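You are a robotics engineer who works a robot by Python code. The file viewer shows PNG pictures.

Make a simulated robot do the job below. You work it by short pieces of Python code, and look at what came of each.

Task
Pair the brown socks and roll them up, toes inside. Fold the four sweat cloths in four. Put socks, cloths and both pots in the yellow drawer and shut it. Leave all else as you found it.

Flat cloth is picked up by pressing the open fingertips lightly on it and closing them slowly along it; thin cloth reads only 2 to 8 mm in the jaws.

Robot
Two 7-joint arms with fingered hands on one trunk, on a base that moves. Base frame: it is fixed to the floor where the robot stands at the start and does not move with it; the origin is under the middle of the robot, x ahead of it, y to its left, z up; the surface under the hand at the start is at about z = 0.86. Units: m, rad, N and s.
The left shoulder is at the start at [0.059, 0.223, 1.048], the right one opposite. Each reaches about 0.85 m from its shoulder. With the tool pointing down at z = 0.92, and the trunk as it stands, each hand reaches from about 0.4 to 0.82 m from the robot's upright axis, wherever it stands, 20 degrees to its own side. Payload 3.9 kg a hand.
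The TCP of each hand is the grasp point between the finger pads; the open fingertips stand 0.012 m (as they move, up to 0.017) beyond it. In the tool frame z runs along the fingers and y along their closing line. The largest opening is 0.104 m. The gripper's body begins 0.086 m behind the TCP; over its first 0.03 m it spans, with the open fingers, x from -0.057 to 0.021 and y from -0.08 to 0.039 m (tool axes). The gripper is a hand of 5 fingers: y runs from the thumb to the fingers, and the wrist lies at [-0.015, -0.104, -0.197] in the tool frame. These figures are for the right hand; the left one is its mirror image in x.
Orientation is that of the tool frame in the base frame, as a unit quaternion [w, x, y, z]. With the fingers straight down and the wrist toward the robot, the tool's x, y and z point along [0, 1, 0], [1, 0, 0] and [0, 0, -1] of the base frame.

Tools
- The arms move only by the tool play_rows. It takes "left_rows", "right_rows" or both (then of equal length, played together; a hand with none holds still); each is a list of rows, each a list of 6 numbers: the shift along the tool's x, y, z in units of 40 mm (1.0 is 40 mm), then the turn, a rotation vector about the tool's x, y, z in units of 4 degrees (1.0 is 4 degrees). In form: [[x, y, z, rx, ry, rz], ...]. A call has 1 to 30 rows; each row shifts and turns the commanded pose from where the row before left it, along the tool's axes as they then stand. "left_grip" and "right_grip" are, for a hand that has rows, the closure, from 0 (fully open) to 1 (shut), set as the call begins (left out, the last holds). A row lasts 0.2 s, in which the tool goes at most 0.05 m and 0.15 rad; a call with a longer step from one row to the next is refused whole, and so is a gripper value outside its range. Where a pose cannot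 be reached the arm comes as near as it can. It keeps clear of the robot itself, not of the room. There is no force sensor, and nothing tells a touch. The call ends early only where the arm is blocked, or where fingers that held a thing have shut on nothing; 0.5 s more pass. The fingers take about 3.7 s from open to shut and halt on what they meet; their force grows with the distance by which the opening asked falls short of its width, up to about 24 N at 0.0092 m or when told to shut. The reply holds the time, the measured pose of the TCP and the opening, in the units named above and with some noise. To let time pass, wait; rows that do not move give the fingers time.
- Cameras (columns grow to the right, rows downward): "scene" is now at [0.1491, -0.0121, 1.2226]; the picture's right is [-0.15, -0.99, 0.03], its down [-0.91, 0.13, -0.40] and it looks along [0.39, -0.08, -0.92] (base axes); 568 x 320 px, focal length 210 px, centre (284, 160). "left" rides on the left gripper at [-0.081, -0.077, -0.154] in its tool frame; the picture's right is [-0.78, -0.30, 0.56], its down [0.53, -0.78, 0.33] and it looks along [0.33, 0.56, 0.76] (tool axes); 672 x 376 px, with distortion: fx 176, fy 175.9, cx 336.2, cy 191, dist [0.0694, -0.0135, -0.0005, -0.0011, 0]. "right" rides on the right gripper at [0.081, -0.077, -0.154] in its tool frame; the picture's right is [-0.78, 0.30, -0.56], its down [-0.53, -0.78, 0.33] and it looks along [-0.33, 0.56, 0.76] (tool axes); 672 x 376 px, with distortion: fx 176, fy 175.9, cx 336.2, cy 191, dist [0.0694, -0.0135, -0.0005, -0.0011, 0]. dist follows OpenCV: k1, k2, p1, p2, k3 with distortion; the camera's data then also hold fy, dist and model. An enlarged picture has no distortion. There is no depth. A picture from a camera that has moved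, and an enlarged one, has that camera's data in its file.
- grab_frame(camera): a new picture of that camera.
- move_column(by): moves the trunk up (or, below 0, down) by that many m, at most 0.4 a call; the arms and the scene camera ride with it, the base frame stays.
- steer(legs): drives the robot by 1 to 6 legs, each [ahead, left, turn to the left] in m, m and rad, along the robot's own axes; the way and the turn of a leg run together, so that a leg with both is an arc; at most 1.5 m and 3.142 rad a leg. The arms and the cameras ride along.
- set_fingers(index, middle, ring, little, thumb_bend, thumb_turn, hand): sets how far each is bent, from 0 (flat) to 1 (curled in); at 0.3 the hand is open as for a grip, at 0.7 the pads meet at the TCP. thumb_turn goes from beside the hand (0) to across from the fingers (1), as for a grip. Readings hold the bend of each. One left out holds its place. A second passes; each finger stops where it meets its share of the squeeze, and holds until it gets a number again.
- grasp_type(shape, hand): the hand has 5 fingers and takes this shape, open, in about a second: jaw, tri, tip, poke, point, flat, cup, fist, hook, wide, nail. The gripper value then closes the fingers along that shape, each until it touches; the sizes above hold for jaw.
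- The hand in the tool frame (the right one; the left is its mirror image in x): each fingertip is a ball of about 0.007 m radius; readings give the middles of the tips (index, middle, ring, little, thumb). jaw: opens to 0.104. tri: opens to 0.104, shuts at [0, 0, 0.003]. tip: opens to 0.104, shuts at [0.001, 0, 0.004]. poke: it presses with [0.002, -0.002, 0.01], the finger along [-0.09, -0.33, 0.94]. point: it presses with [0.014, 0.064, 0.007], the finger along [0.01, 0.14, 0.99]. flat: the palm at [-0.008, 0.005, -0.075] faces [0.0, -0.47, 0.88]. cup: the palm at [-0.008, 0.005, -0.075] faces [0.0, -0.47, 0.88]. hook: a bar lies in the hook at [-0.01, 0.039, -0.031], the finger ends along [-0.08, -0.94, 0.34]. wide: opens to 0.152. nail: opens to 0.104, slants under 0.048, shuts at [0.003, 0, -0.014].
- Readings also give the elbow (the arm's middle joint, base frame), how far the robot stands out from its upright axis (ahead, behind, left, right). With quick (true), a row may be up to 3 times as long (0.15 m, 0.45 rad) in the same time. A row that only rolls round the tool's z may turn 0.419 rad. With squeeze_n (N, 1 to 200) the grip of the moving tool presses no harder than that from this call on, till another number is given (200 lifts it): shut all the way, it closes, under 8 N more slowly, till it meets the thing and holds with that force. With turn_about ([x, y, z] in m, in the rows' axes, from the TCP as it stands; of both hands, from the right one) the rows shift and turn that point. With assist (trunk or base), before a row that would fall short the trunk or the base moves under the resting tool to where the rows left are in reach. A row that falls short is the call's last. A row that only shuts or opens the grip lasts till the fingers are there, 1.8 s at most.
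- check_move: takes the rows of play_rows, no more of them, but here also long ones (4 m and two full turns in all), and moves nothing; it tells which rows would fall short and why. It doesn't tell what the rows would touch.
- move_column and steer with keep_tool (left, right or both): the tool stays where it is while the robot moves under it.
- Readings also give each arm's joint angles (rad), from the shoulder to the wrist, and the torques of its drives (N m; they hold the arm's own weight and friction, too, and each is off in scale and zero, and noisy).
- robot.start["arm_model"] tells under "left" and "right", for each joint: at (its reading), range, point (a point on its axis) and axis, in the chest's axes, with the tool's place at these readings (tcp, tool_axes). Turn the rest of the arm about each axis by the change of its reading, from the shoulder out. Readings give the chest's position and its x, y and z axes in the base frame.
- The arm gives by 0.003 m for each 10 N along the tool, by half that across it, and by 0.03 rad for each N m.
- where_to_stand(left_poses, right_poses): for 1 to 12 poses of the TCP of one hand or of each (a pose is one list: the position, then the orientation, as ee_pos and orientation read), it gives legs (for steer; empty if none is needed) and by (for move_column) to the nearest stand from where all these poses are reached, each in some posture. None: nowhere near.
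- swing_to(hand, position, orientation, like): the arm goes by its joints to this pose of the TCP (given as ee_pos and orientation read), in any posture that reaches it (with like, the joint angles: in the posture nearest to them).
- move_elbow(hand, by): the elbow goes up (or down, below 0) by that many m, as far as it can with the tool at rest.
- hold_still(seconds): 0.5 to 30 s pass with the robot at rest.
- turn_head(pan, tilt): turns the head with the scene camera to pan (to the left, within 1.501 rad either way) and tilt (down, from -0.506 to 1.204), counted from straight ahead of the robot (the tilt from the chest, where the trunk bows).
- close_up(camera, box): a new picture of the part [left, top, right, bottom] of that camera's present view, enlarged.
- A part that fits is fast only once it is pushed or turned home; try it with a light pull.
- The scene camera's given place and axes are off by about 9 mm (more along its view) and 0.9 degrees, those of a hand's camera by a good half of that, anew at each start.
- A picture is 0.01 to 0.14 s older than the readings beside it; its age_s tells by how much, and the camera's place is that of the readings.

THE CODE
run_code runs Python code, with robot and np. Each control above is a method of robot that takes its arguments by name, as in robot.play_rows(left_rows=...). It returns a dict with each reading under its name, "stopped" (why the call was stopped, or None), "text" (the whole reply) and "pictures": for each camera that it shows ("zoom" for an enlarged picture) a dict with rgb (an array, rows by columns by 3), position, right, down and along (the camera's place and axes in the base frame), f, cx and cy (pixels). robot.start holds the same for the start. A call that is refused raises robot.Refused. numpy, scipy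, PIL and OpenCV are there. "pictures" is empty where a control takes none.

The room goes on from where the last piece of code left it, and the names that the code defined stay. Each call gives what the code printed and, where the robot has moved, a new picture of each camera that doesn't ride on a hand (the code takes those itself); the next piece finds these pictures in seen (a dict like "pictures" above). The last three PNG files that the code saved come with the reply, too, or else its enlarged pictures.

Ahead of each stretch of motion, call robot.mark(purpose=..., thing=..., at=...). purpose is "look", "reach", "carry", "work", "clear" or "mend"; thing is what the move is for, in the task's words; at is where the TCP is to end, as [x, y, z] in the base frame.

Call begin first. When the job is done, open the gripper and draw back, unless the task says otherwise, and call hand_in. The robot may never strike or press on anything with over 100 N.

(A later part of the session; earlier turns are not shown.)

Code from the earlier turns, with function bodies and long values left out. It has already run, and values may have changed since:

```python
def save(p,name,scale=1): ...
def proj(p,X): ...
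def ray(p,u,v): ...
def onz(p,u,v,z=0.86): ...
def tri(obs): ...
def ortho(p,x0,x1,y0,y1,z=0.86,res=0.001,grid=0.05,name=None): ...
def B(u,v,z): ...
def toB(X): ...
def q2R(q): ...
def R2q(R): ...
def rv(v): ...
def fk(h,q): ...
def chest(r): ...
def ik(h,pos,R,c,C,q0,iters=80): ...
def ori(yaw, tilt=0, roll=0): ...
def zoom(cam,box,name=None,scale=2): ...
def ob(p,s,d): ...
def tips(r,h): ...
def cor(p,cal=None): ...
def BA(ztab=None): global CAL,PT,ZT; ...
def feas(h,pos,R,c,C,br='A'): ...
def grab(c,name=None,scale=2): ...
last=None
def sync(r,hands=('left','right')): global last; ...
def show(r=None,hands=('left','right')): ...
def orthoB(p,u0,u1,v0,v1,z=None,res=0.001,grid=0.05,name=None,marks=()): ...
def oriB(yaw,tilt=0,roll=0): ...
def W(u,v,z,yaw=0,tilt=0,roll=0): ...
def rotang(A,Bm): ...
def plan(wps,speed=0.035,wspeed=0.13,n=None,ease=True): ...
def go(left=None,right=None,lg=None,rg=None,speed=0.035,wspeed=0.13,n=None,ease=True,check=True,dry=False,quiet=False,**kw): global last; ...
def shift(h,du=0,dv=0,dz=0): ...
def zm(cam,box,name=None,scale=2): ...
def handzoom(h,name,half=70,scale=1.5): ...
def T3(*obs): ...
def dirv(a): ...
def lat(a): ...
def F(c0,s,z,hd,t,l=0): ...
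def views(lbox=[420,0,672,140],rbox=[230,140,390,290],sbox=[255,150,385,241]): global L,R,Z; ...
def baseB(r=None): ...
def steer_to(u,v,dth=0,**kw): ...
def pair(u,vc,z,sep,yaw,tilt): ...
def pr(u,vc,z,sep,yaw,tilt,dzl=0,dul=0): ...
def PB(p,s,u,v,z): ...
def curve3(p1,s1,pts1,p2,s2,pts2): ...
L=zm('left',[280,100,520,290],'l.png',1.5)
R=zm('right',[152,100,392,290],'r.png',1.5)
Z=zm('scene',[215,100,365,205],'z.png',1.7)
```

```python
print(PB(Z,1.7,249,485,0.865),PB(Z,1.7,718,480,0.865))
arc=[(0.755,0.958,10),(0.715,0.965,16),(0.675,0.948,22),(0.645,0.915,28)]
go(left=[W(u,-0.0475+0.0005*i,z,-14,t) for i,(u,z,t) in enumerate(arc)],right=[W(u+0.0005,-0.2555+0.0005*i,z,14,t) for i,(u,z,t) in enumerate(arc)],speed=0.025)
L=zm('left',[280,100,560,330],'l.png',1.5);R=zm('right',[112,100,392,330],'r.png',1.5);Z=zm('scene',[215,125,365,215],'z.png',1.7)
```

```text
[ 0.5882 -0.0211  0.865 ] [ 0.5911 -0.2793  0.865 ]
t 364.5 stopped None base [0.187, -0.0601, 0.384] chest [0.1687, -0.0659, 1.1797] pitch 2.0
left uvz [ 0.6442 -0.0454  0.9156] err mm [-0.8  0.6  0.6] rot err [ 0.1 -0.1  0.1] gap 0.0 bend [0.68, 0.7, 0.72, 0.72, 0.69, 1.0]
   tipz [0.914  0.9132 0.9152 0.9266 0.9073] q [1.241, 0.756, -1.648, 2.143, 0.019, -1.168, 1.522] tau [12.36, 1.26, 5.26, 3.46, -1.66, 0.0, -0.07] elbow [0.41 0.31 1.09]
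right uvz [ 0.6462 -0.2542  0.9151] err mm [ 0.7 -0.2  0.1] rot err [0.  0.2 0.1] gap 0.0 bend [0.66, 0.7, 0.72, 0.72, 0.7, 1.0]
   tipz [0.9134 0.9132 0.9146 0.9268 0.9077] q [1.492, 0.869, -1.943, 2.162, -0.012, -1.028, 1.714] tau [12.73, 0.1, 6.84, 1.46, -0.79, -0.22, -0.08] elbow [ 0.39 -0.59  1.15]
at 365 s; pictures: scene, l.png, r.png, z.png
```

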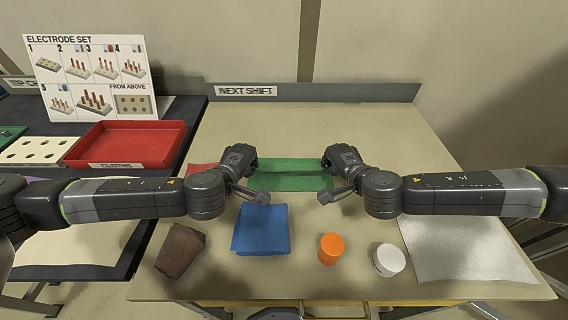

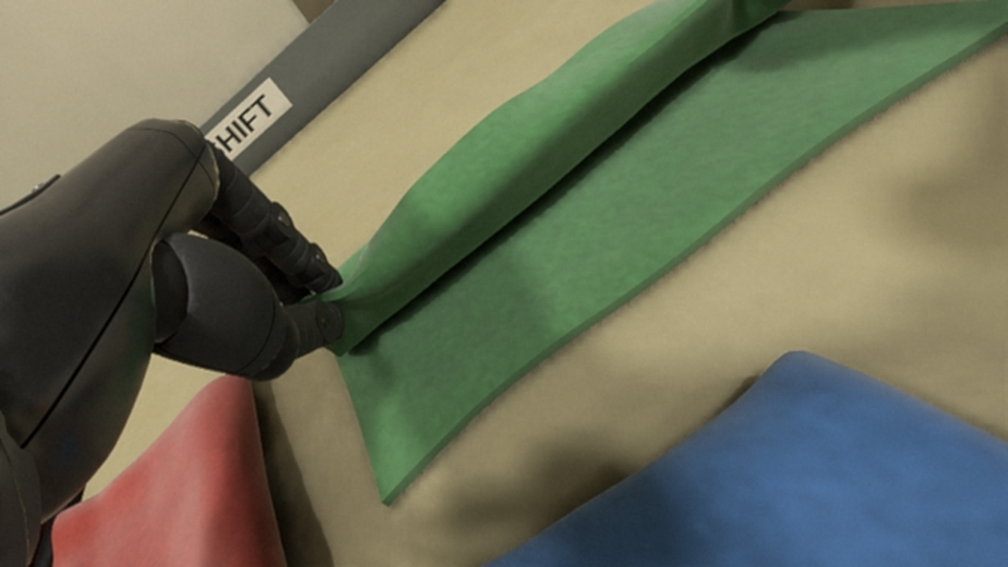

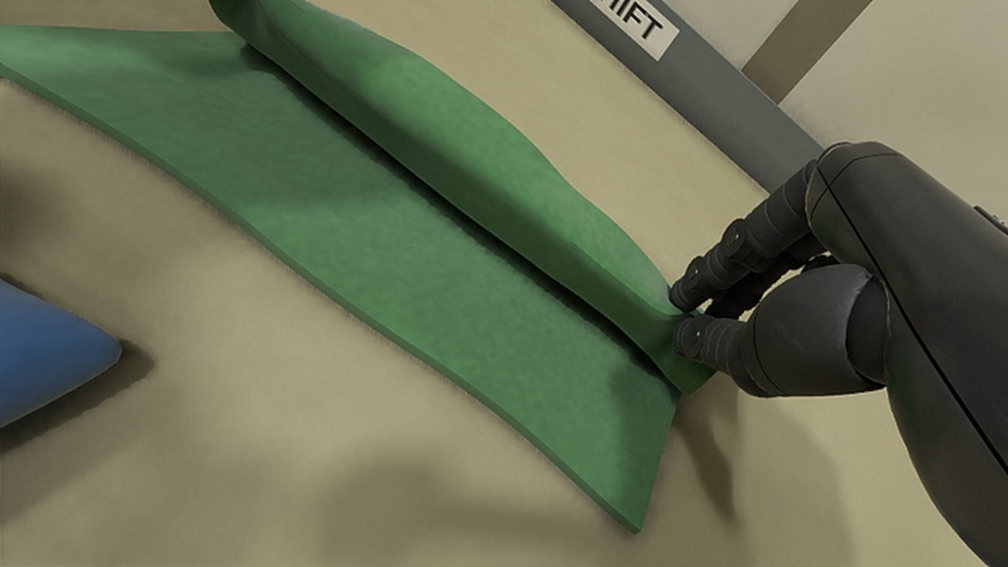

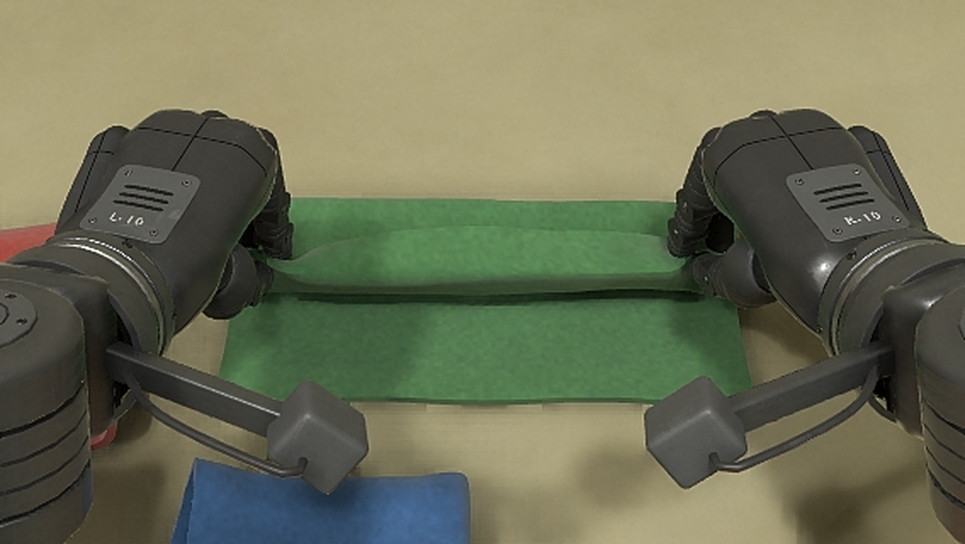

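```python
print('fold',[PB(Z,1.7,x,y,0.870) for x,y in [(295,197),(480,200),(668,202)]])
print('near',[PB(Z,1.7,x,y,0.865) for x,y in [(380,397),(480,401),(640,398)]],PB(L,1.5,384,500,0.864),PB(R,1.5,640,530,0.864))
print('belly',[PB(Z,1.7,x,y,0.875) for x,y in [(300,293),(480,296),(668,291)]])
```

```text
fold [array([ 0.7238, -0.0509,  0.87  ]), array([ 0.7216, -0.1509,  0.87  ]), array([ 0.7201, -0.2525,  0.87  ])]
near [array([ 0.5978, -0.1005,  0.865 ]), array([ 0.5954, -0.1481,  0.865 ]), array([ 0.597 , -0.2246,  0.865 ])] [ 0.5904 -0.0204  0.864 ] [ 0.5924 -0.2808  0.864 ]
belly [array([ 0.6533, -0.0591,  0.875 ]), array([ 0.6513, -0.1492,  0.875 ]), array([ 0.6545, -0.2437,  0.875 ])]
at 365 s; pictures: none, as the robot has not moved
```

```python
go(left=W(0.632,-0.046,0.894,-14,29),right=W(0.632,-0.254,0.894,14,29),n=3,ease=False,quiet=True)
go(left=W(0.630,-0.046,0.888,-14,18),right=W(0.630,-0.254,0.888,14,18),lg=0.76,rg=0.76,n=4,ease=False,quiet=True)
Z=zm('scene',[215,125,365,215],'z0.png',1.7)
sw=[(0.615,0.884,13),(0.585,0.881,10),(0.574,0.895,10),(0.575,0.925,8)]
go(left=[W(u,-0.046,z,-14,t) for u,z,t in sw],right=[W(u,-0.254,z,14,t) for u,z,t in sw],speed=0.014)
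L=zm('left',[280,100,560,330],'l.png',1.5);Z=zm('scene',[215,125,365,215],'z.png',1.7)
```

```text
t 369.3 stopped None base [0.187, -0.0601, 0.384] chest [0.1685, -0.0659, 1.1801] pitch 1.9
left uvz [ 0.5748 -0.0453  0.9253] err mm [-0.2  0.7  0.3] rot err [-0.1  0.1  0.2] gap 0.0267 bend [0.61, 0.6, 0.61, 0.6, 0.6, 1.0]
   tipz [0.9241 0.9238 0.9275 0.94   0.9194] q [1.389, 0.735, -1.611, 2.265, 0.552, -1.351, 1.401] tau [11.08, 0.45, 4.97, 2.22, -1.55, 0.25, 0.0] elbow [0.42 0.3  1.12]
right uvz [ 0.5757 -0.2546  0.9246] err mm [ 0.7 -0.6 -0.4] rot err [-0.3 -0.1  0.2] gap 0.0256 bend [0.6, 0.6, 0.6, 0.61, 0.6, 1.0]
   tipz [0.9238 0.9236 0.9269 0.9396 0.9183] q [1.698, 0.862, -1.963, 2.3, 0.564, -1.119, 1.522] tau [13.06, -0.29, 6.81, 0.7, -0.68, 0.08, -0.06] elbow [ 0.39 -0.59  1.19]
at 369 s; pictures: scene, z0.png, l.png, z.png
```

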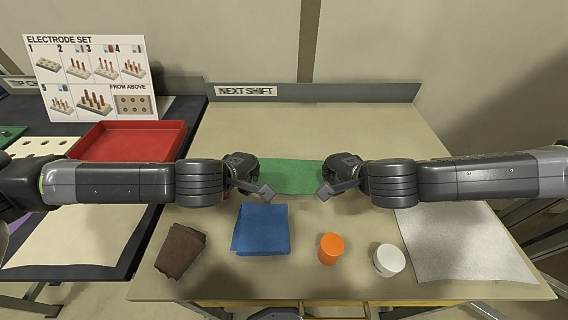

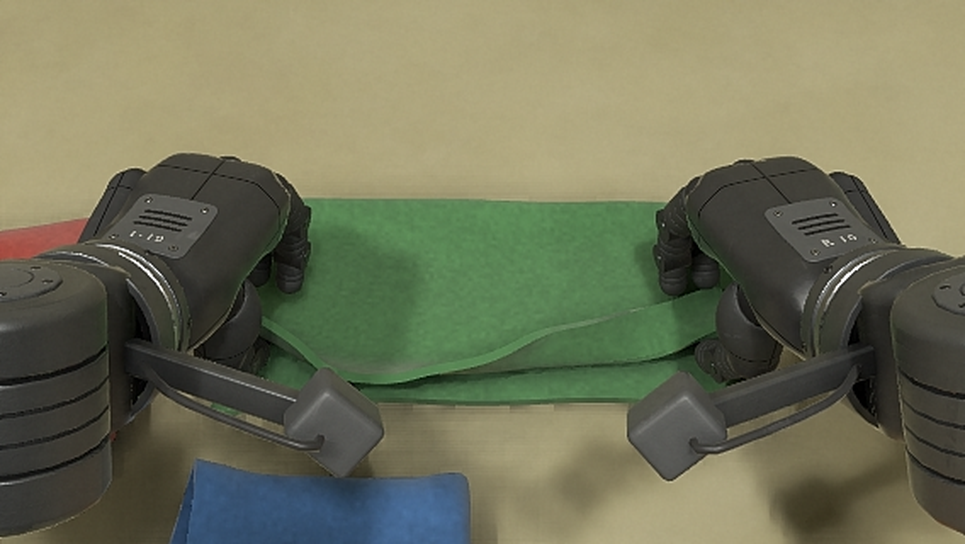

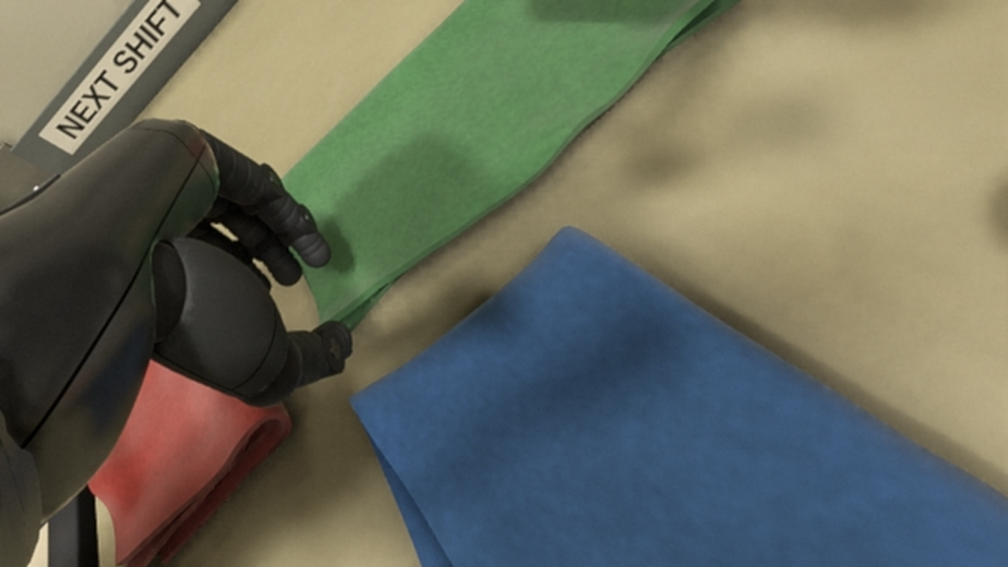

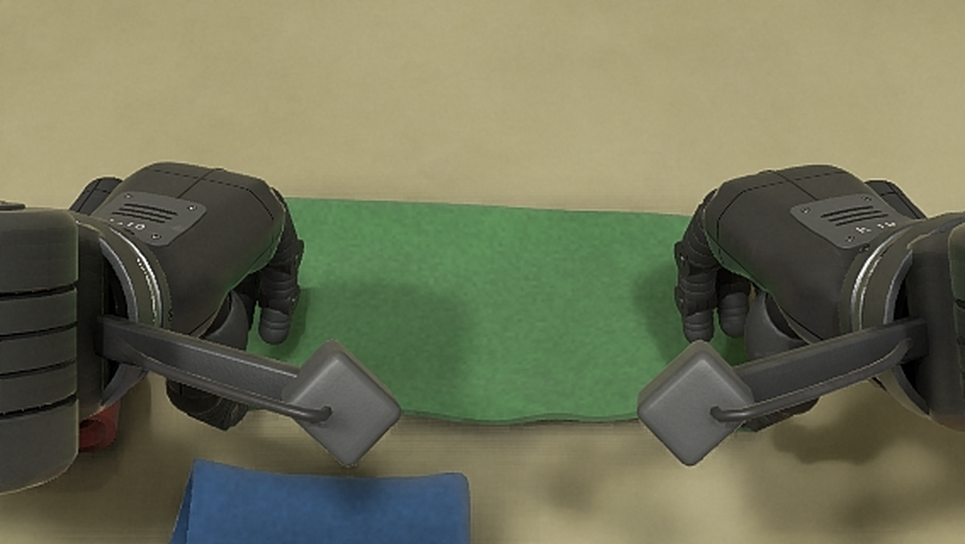

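```python
R=zm('right',[200,120,420,330],'r.png',1.5)
Zw=zm('scene',[370,170,560,300],'z.png',1.7)
print(PB(Z,1.7,290,198,0.87),PB(Z,1.7,690,216,0.87),PB(Z,1.7,480,420,0.866))
print('left end',PB(L,1.5,320,318,0.869),PB(L,1.5,303,278,0.869))
c,C=chest(last)
for h,w in [('right',W(0.555,-0.46,0.872,10,0)),('right',W(0.56,-0.46,0.94,10,4)),('right',W(0.65,-0.44,0.872,10,0)),('right',W(0.74,-0.2,0.872,10,0))]:
    q,e,pts=ik(h,w[0],w[1],c,C,np.array(last[h+'_joint angles']),80)
    print(h,round(e,4),q.round(2),toB(np.array(pts)).round(2)[3:].tolist())
```

```text
[ 0.7235 -0.0481  0.87  ] [ 0.7103 -0.2631  0.87  ] [ 0.5844 -0.1479  0.866 ]
left end [ 0.6083 -0.0213  0.869 ] [ 0.6394 -0.0249  0.869 ]
right 0.0001 [ 1.8   1.42 -2.18  2.14  0.84 -0.71  0.88] [[0.23, -0.67, 1.18], [0.31, -0.62, 1.14], [0.45, -0.49, 1.07], [0.49, -0.49, 1.03]]
right 0.0 [ 1.93  1.5  -2.09  2.21  1.   -0.82  0.76] [[0.21, -0.67, 1.18], [0.29, -0.63, 1.16], [0.45, -0.5, 1.13], [0.48, -0.49, 1.09]]
right 0.0 [ 1.79  1.11 -2.16  1.83  1.   -0.63  0.89] [[0.33, -0.63, 1.2], [0.41, -0.59, 1.16], [0.55, -0.47, 1.07], [0.58, -0.47, 1.03]]
right 0.0 [ 1.62  0.41 -1.95  1.45  0.99 -0.85  1.2 ] [[0.48, -0.46, 1.18], [0.54, -0.4, 1.14], [0.64, -0.23, 1.07], [0.67, -0.23, 1.03]]
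at 369 s; pictures: r.png, z.png
```

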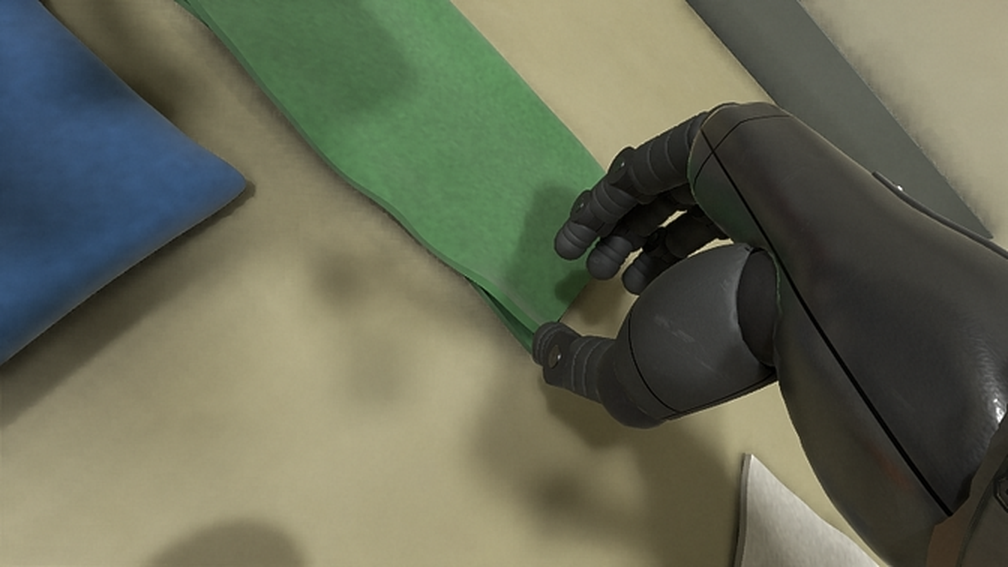

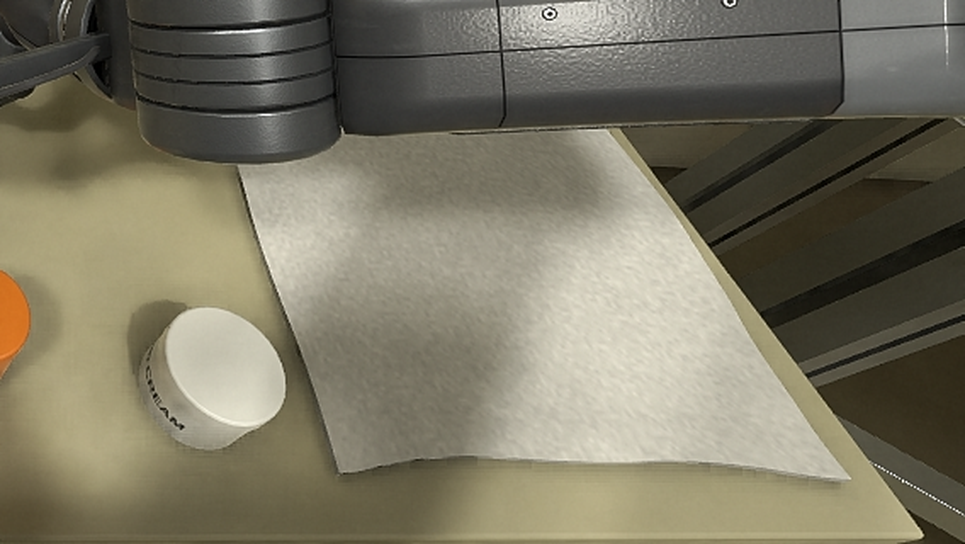

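```python
robot.mark(purpose='reach',thing='green sweat cloth, right end',at=B(0.644,-0.263,0.872).tolist())
go(left=[W(0.605,-0.13,0.935,-52,5),W(0.644,-0.263,0.893,-93,0)],right=[W(0.565,-0.385,0.95,12,5),W(0.556,-0.462,0.925,8,2)],lg=0.60,rg=0.0)
L=zm('left',[250,130,430,300],'l.png',1.5);Z=zm('scene',[230,135,370,215],'z.png',1.7)
orthoB(Z,0.55,0.78,-0.35,0.03,0.868,0.0004,0.02,'o.png');print(toB(tips(last,'left')).round(4))
```

```text
t 372.7 stopped None base [0.187, -0.0601, 0.384] chest [0.1694, -0.0681, 1.18] pitch 2.0
left uvz [ 0.6435 -0.2628  0.893 ] err mm [-0.5  0.2  0. ] rot err [ 0.2 -0.2 -0. ] gap 0.0411 bend [0.55, 0.54, 0.54, 0.54, 0.54, 1.0]
   tipz [0.8888 0.8885 0.8917 0.9049 0.8899] q [1.417, 0.045, -1.546, 1.075, 1.81, -0.977, -0.726] tau [16.82, -0.19, 4.81, 2.42, 0.26, 0.87, 0.04] elbow [0.49 0.09 1.12]
right uvz [ 0.5561 -0.463   0.9246] err mm [ 0.1 -1.  -0.4] rot err [-0.2  0.2 -0.2] gap 0.0958 bend [0.31, 0.3, 0.3, 0.3, 0.35, 0.97]
   tipz [0.9241 0.9228 0.9276 0.9454 0.921 ] q [1.84, 1.494, -2.035, 2.213, 0.962, -0.838, 0.808] tau [7.51, -2.64, 6.8, 0.83, -0.4, 0.54, -0.07] elbow [ 0.21 -0.67  1.18]
[[ 0.6363 -0.2893  0.8888]
 [ 0.6526 -0.2914  0.8885]
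 [ 0.6689 -0.2931  0.8917]
 [ 0.6846 -0.2946  0.9049]
 [ 0.645  -0.2349  0.8899]]
at 373 s; pictures: scene, l.png, z.png, o.png
```

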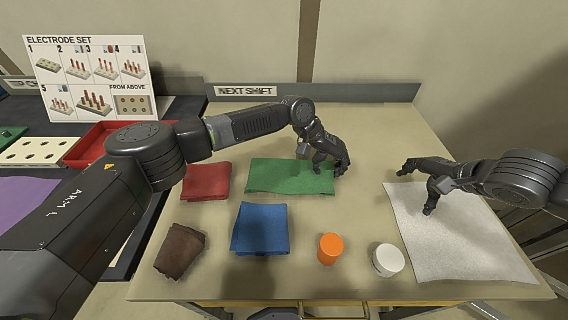

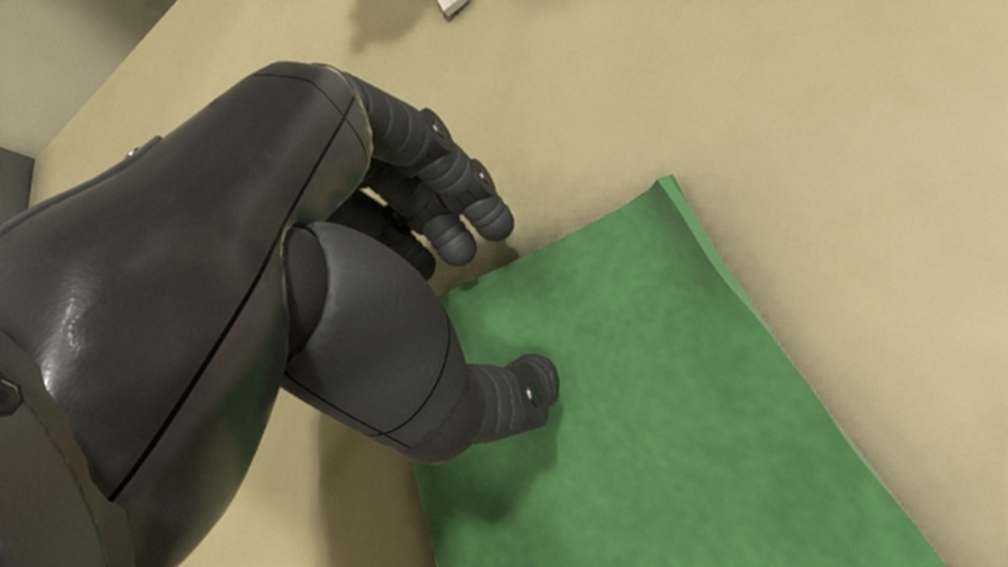

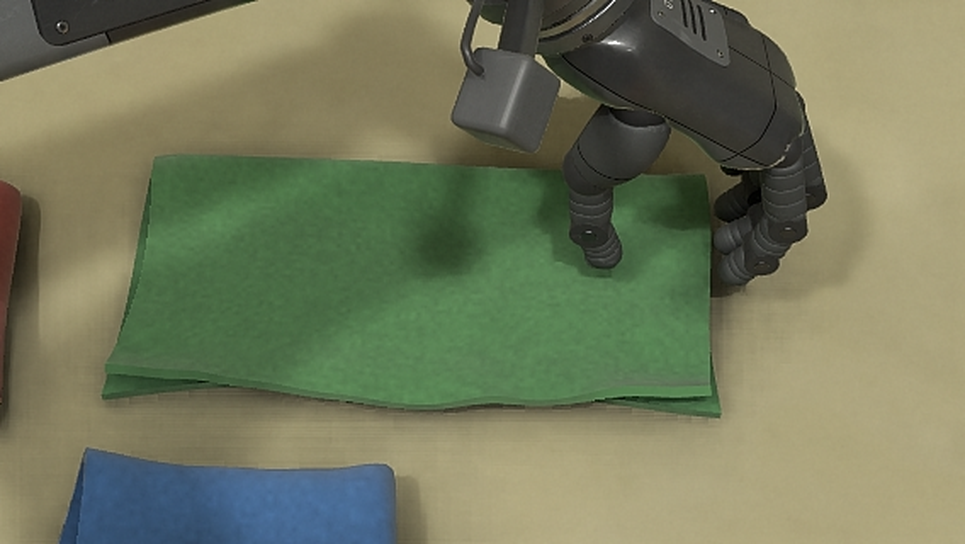

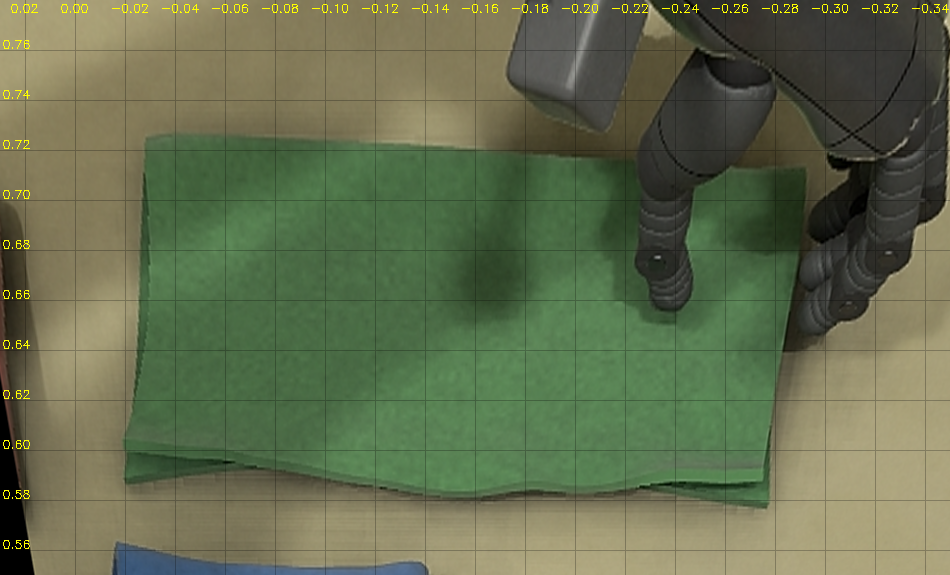

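```python
go(left=W(0.645,-0.267,0.8725,-96,-2.5),n=3,ease=False)
robot.mark(purpose='work',thing='green sweat cloth, second fold',at=B(0.657,-0.07,0.897).tolist())
go(left=W(0.646,-0.255,0.8725,-96,-2.5),lg=1.0,n=7,ease=False,squeeze_n=12,quiet=True)
go(left=[W(0.647,-0.247,0.90,-96,2),W(0.6485,-0.22,0.937,-95,6)],speed=0.025)
L=zm('left',[250,130,430,300],'l.png',1.5);Z=zm('scene',[230,120,370,210],'z.png',1.7)
```

```text
t 376.6 stopped None base [0.187, -0.0601, 0.384] chest [0.1688, -0.0683, 1.1799] pitch 2.0
left uvz [ 0.6439 -0.2669  0.874 ] err mm [-1.1  0.1  1.5] rot err [ 0.1 -0.1  0.2] gap 0.0418 bend [0.55, 0.54, 0.54, 0.54, 0.53, 1.0]
   tipz [0.8686 0.8683 0.8716 0.8847 0.8723] q [1.405, -0.017, -1.574, 0.974, 1.834, -1.011, -0.82] tau [15.58, -1.25, 3.81, 1.86, 0.06, 0.48, 0.04] elbow [0.49 0.07 1.11]
t 380.4 stopped None base [0.187, -0.0601, 0.384] chest [0.1693, -0.0676, 1.1798] pitch 2.0
left uvz [ 0.6478 -0.2201  0.937 ] err mm [-0.7 -0.1  0. ] rot err [-0.   0.   0.2] gap 0.0 bend [0.69, 0.71, 0.72, 0.72, 0.67, 1.0]
   tipz [0.9326 0.932  0.9358 0.949  0.9326] q [1.436, 0.215, -1.468, 1.213, 1.913, -1.005, -0.82] tau [16.64, -0.68, 5.38, 1.84, 0.59, 0.69, -0.06] elbow [0.49 0.15 1.13]
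at 381 s; pictures: scene, l.png, z.png
```

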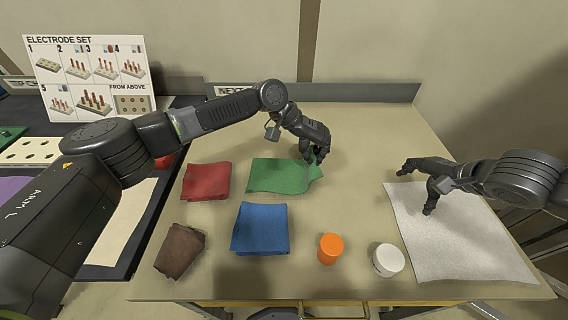

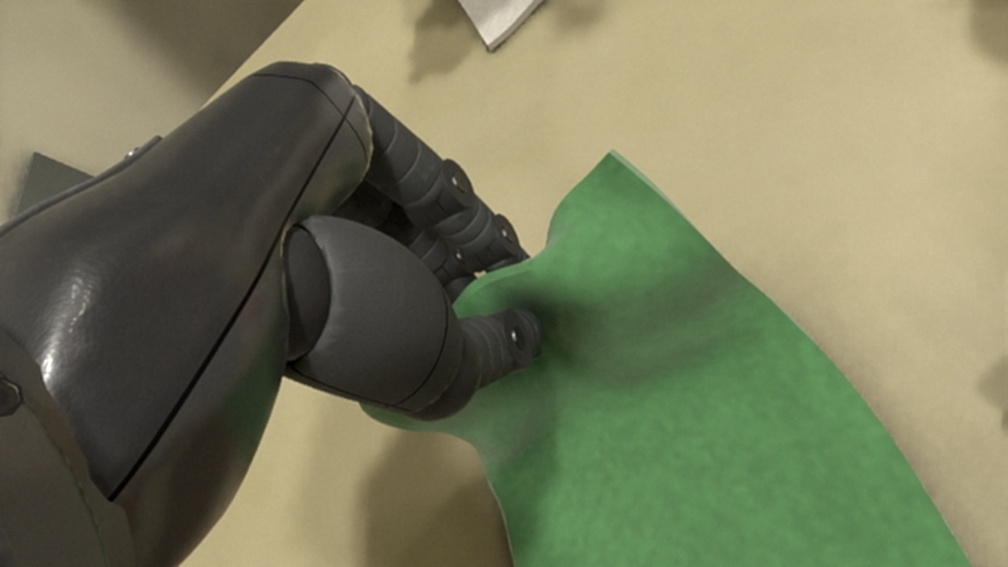

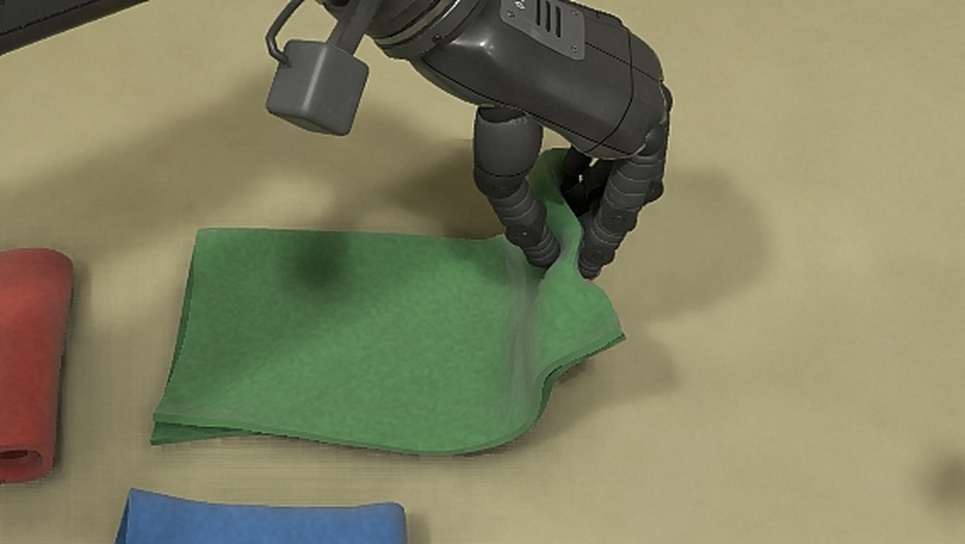

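```python
go(left=[W(0.650,-0.18,0.957,-94,12),W(0.652,-0.14,0.958,-93,19),W(0.654,-0.104,0.94,-92,26),W(0.655,-0.081,0.912,-91,30),W(0.656,-0.069,0.898,-91,30)],speed=0.025)
L=zm('left',[250,130,470,330],'l.png',1.5);Z=zm('scene',[215,130,335,208],'z.png',1.7)
```

```text
t 385.8 stopped None base [0.187, -0.0601, 0.384] chest [0.1687, -0.0668, 1.1793] pitch 2.0
left uvz [ 0.6553 -0.0689  0.8979] err mm [-0.7  0.1 -0.1] rot err [-0.1  0.1  0.1] gap 0.0 bend [0.69, 0.7, 0.72, 0.72, 0.67, 1.0]
   tipz [0.8966 0.8947 0.8968 0.9092 0.8894] q [1.058, 0.623, -1.152, 1.292, 2.262, -1.025, -1.381] tau [14.39, 3.1, 5.18, 3.77, 1.13, 0.15, -0.06] elbow [0.41 0.27 1.04]
at 386 s; pictures: scene, l.png, z.png
```

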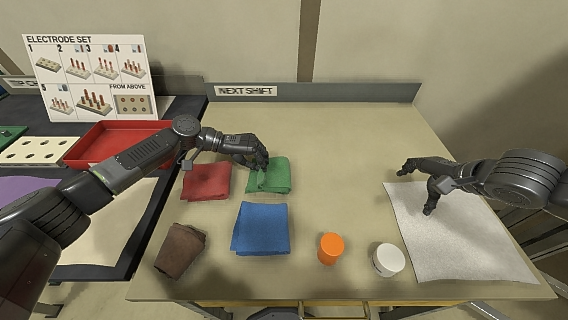

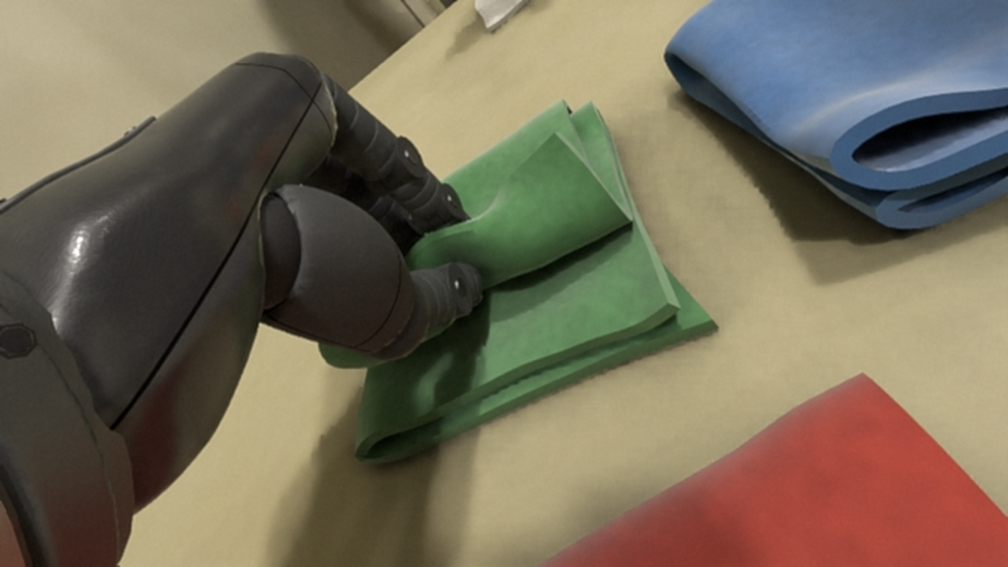

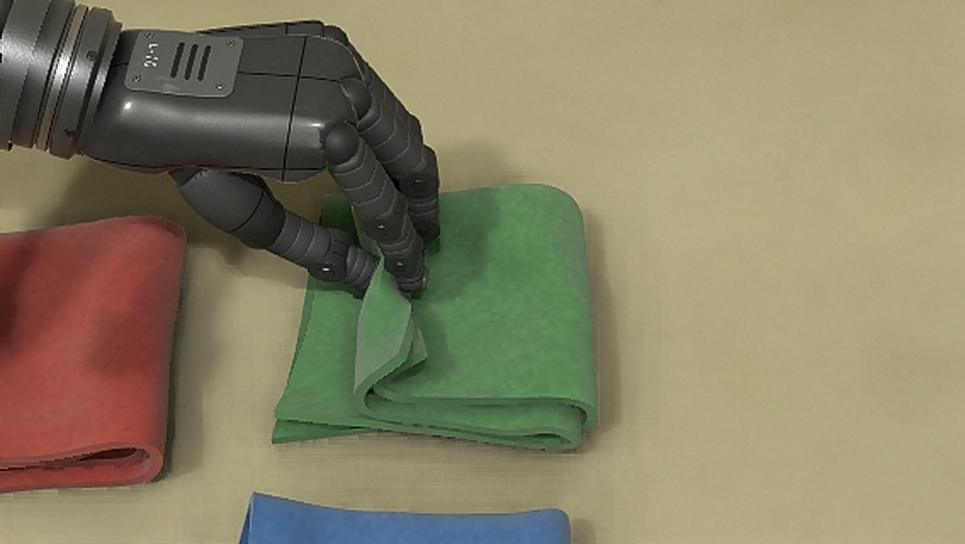

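```python
print(PB(Z,1.7,598,410,0.873),PB(Z,1.7,273,441,0.863),PB(Z,1.7,480,404,0.879),PB(Z,1.7,480,440,0.866))
go(left=W(0.655,-0.068,0.896,-91,10),lg=0.6,n=5,ease=False,quiet=True)
Z2=zm('scene',[215,130,335,208],'z0.png',1.5)
go(left=[W(0.654,-0.055,0.891,-91,6),W(0.654,-0.018,0.889,-91,5),W(0.654,-0.006,0.905,-90,6),W(0.66,0.0,0.94,-80,8)],
   right=[W(0.556,-0.462,0.912,8,2),W(0.555,-0.461,0.895,8,1),W(0.555,-0.46,0.882,8,0.7),W(0.555,-0.46,0.872,8,0.7)],speed=0.015)
L=zm('left',[250,100,470,300],'l.png',1.5);Z=zm('scene',[215,130,335,208],'z.png',1.7)
```

```text
[ 0.5982 -0.1543  0.873 ] [ 0.59  -0.021  0.863] [ 0.5971 -0.1062  0.879 ] [ 0.5884 -0.106   0.866 ]
t 393.2 stopped None base [0.187, -0.0601, 0.384] chest [0.1681, -0.0665, 1.1807] pitch 1.9
left uvz [6.603e-01 2.000e-04 9.404e-01] err mm [0.3 0.2 0.4] rot err [-0.   0.2  0.2] gap 0.0416 bend [0.54, 0.54, 0.54, 0.54, 0.54, 1.0]
   tipz [0.9407 0.94   0.9442 0.9579 0.9339] q [1.353, 0.787, -1.37, 1.515, 1.955, -0.997, -0.853] tau [13.8, 1.43, 5.7, 2.63, 0.6, 0.62, 0.01] elbow [0.41 0.32 1.12]
right uvz [ 0.5546 -0.46    0.8731] err mm [-0.4 -0.   1.1] rot err [-0.2  0.  -0.1] gap 0.0955 bend [0.31, 0.3, 0.3, 0.3, 0.36, 0.97]
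   tipz [0.8706 0.8699 0.8748 0.8927 0.8709] q [1.709, 1.431, -2.082, 2.159, 0.789, -0.737, 0.941] tau [7.12, -0.59, 6.0, 1.13, -0.19, 0.23, -0.06] elbow [ 0.23 -0.67  1.18]
at 394 s; pictures: scene, z0.png, l.png, z.png
```

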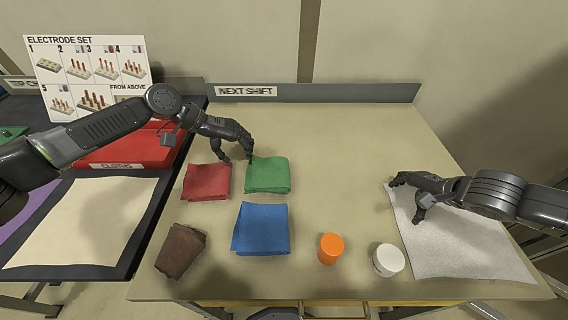

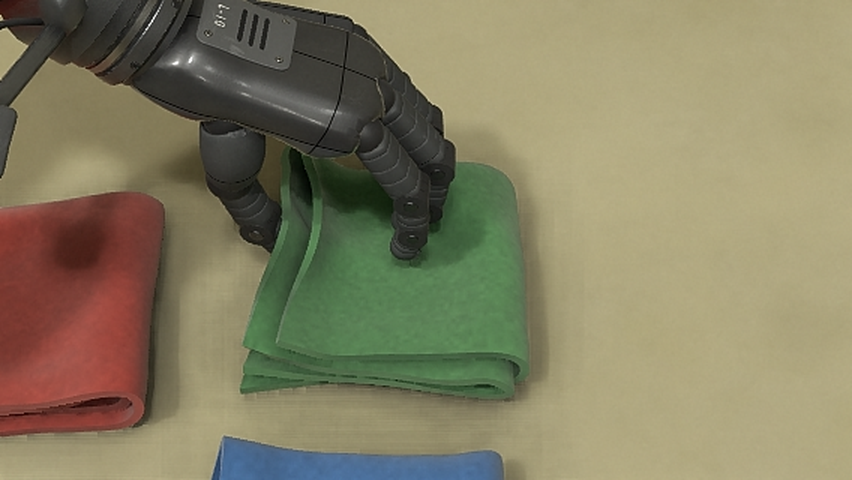

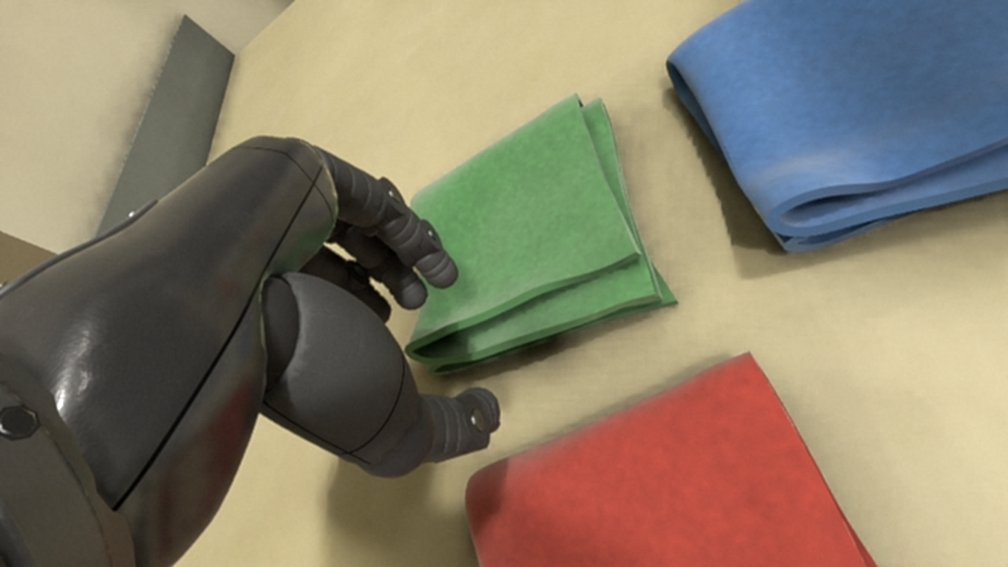

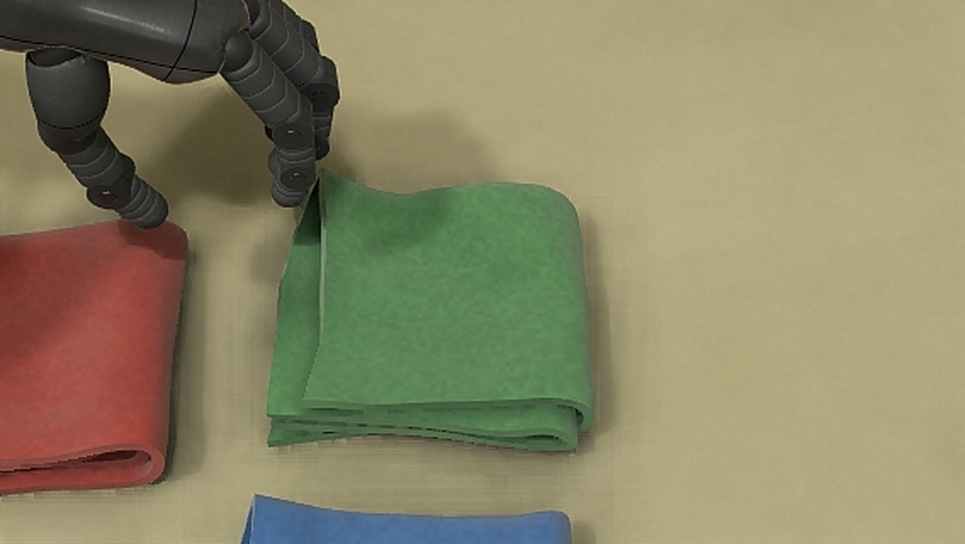

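```python
robot.mark(purpose='work',thing='white sweat cloth drawn to the free middle',at=B(0.738,-0.21,0.872).tolist())
go(left=[W(0.68,0.01,0.955,-62,7),W(0.70,0.02,0.955,-42,6)],right=[W(0.60,-0.459,0.872,8,0.7),W(0.655,-0.435,0.872,8,0.7)],speed=0.022,wspeed=0.14,quiet=True)
ps=grab('scene');o=orthoB(ps,0.33,1.0,-0.75,0.25,0.865,0.001,0.05,'o.png'); R=grab('right','r.png',1.5); show()
```

```text
t 396.0 stopped None base [0.187, -0.0601, 0.384] chest [0.1683, -0.0661, 1.1806] pitch 1.9
left uvz [0.7009 0.0209 0.9552] err mm [0.9 0.9 0.2] rot err [-0.2 -0.2  0. ] gap 0.0416 bend [0.54, 0.54, 0.54, 0.54, 0.54, 1.0]
   tipz [0.9546 0.9538 0.9579 0.9715 0.9496] q [1.497, 0.848, -1.539, 1.691, 1.382, -0.78, 0.162] tau [14.61, 0.41, 5.89, 1.47, -0.49, 0.91, 0.04] elbow [0.4  0.33 1.16]
right uvz [ 0.6551 -0.435   0.8731] err mm [0.1 0.  1.1] rot err [-0.3  0.1 -0.1] gap 0.0912 bend [0.31, 0.3, 0.3, 0.3, 0.38, 0.97]
   tipz [0.8718 0.87   0.8749 0.8928 0.8708] q [1.745, 1.105, -2.11, 1.843, 0.932, -0.667, 0.963] tau [10.5, -1.34, 6.35, 0.5, -0.28, 0.32, 0.0] elbow [ 0.33 -0.63  1.19]
at 397 s; pictures: scene, o.png, r.png
```

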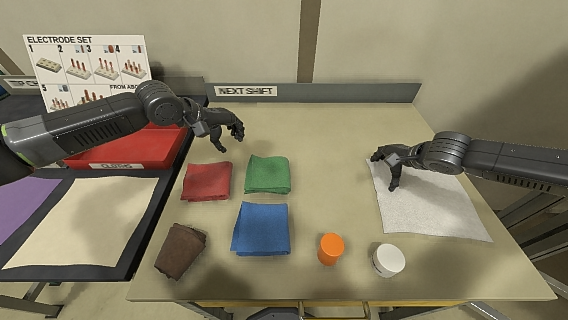

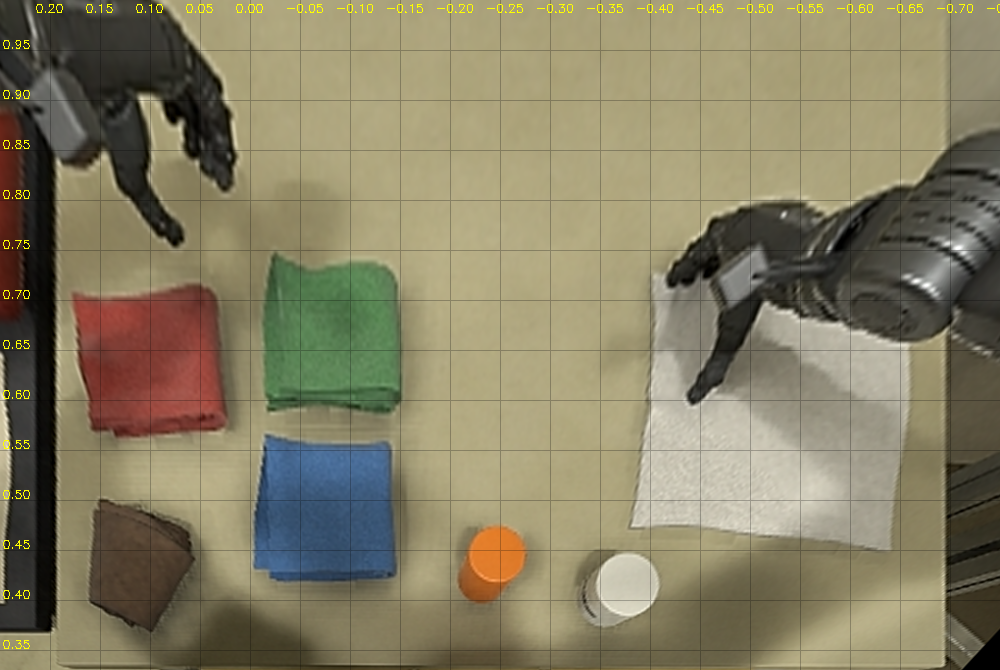

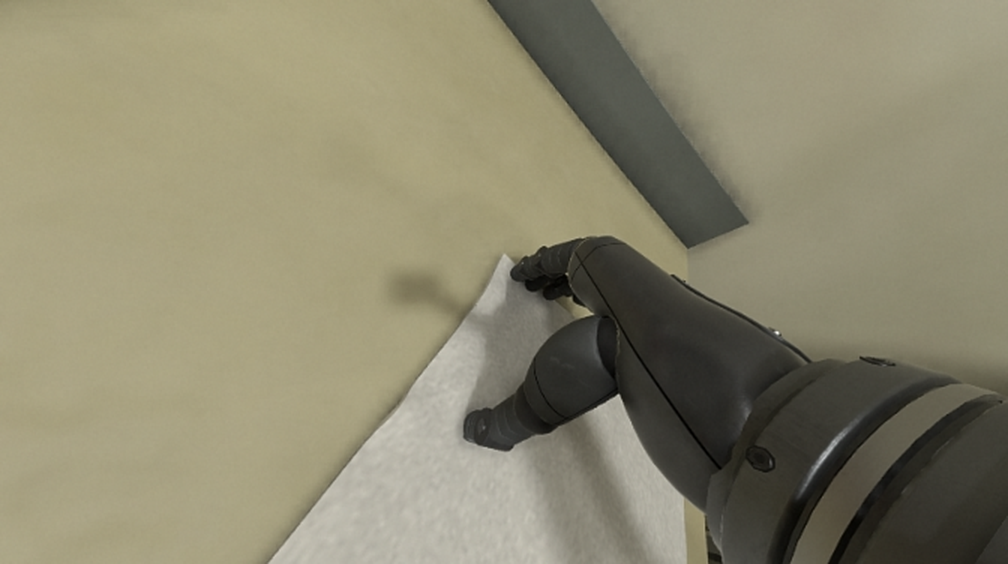

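```python
go(left=[W(0.71,0.025,0.955,-28,5),W(0.72,0.025,0.955,-14,4)],right=[W(0.70,-0.355,0.872,9,0.7),W(0.732,-0.215,0.872,11,0.7)],speed=0.028,quiet=True)
ps=grab('scene');o=orthoB(ps,0.33,1.0,-0.75,0.25,0.865,0.001,0.05,'o.png'); L=grab('left','l.png',1.5); show()
```

```text
t 402.1 stopped None base [0.187, -0.0601, 0.384] chest [0.1692, -0.0649, 1.1795] pitch 2.0
left uvz [0.7203 0.0255 0.9549] err mm [ 0.3  0.5 -0.1] rot err [-0.  -0.3  0.2] gap 0.0416 bend [0.54, 0.54, 0.54, 0.54, 0.54, 1.0]
   tipz [0.9532 0.9524 0.9565 0.97   0.9504] q [1.51, 0.761, -1.541, 1.733, 0.965, -1.031, 0.883] tau [15.0, 0.93, 5.66, 1.45, -0.96, 0.68, -0.04] elbow [0.42 0.31 1.16]
right uvz [ 0.7324 -0.2138  0.8729] err mm [0.4 1.2 0.9] rot err [-0.2 -0.   0.2] gap 0.0899 bend [0.31, 0.3, 0.3, 0.3, 0.38, 0.97]
   tipz [0.8715 0.8698 0.8746 0.8925 0.8706] q [1.646, 0.469, -1.977, 1.534, 0.946, -0.836, 1.23] tau [16.24, -0.31, 6.09, -0.12, -0.22, 0.29, -0.06] elbow [ 0.47 -0.48  1.18]
at 403 s; pictures: scene, o.png, l.png
```

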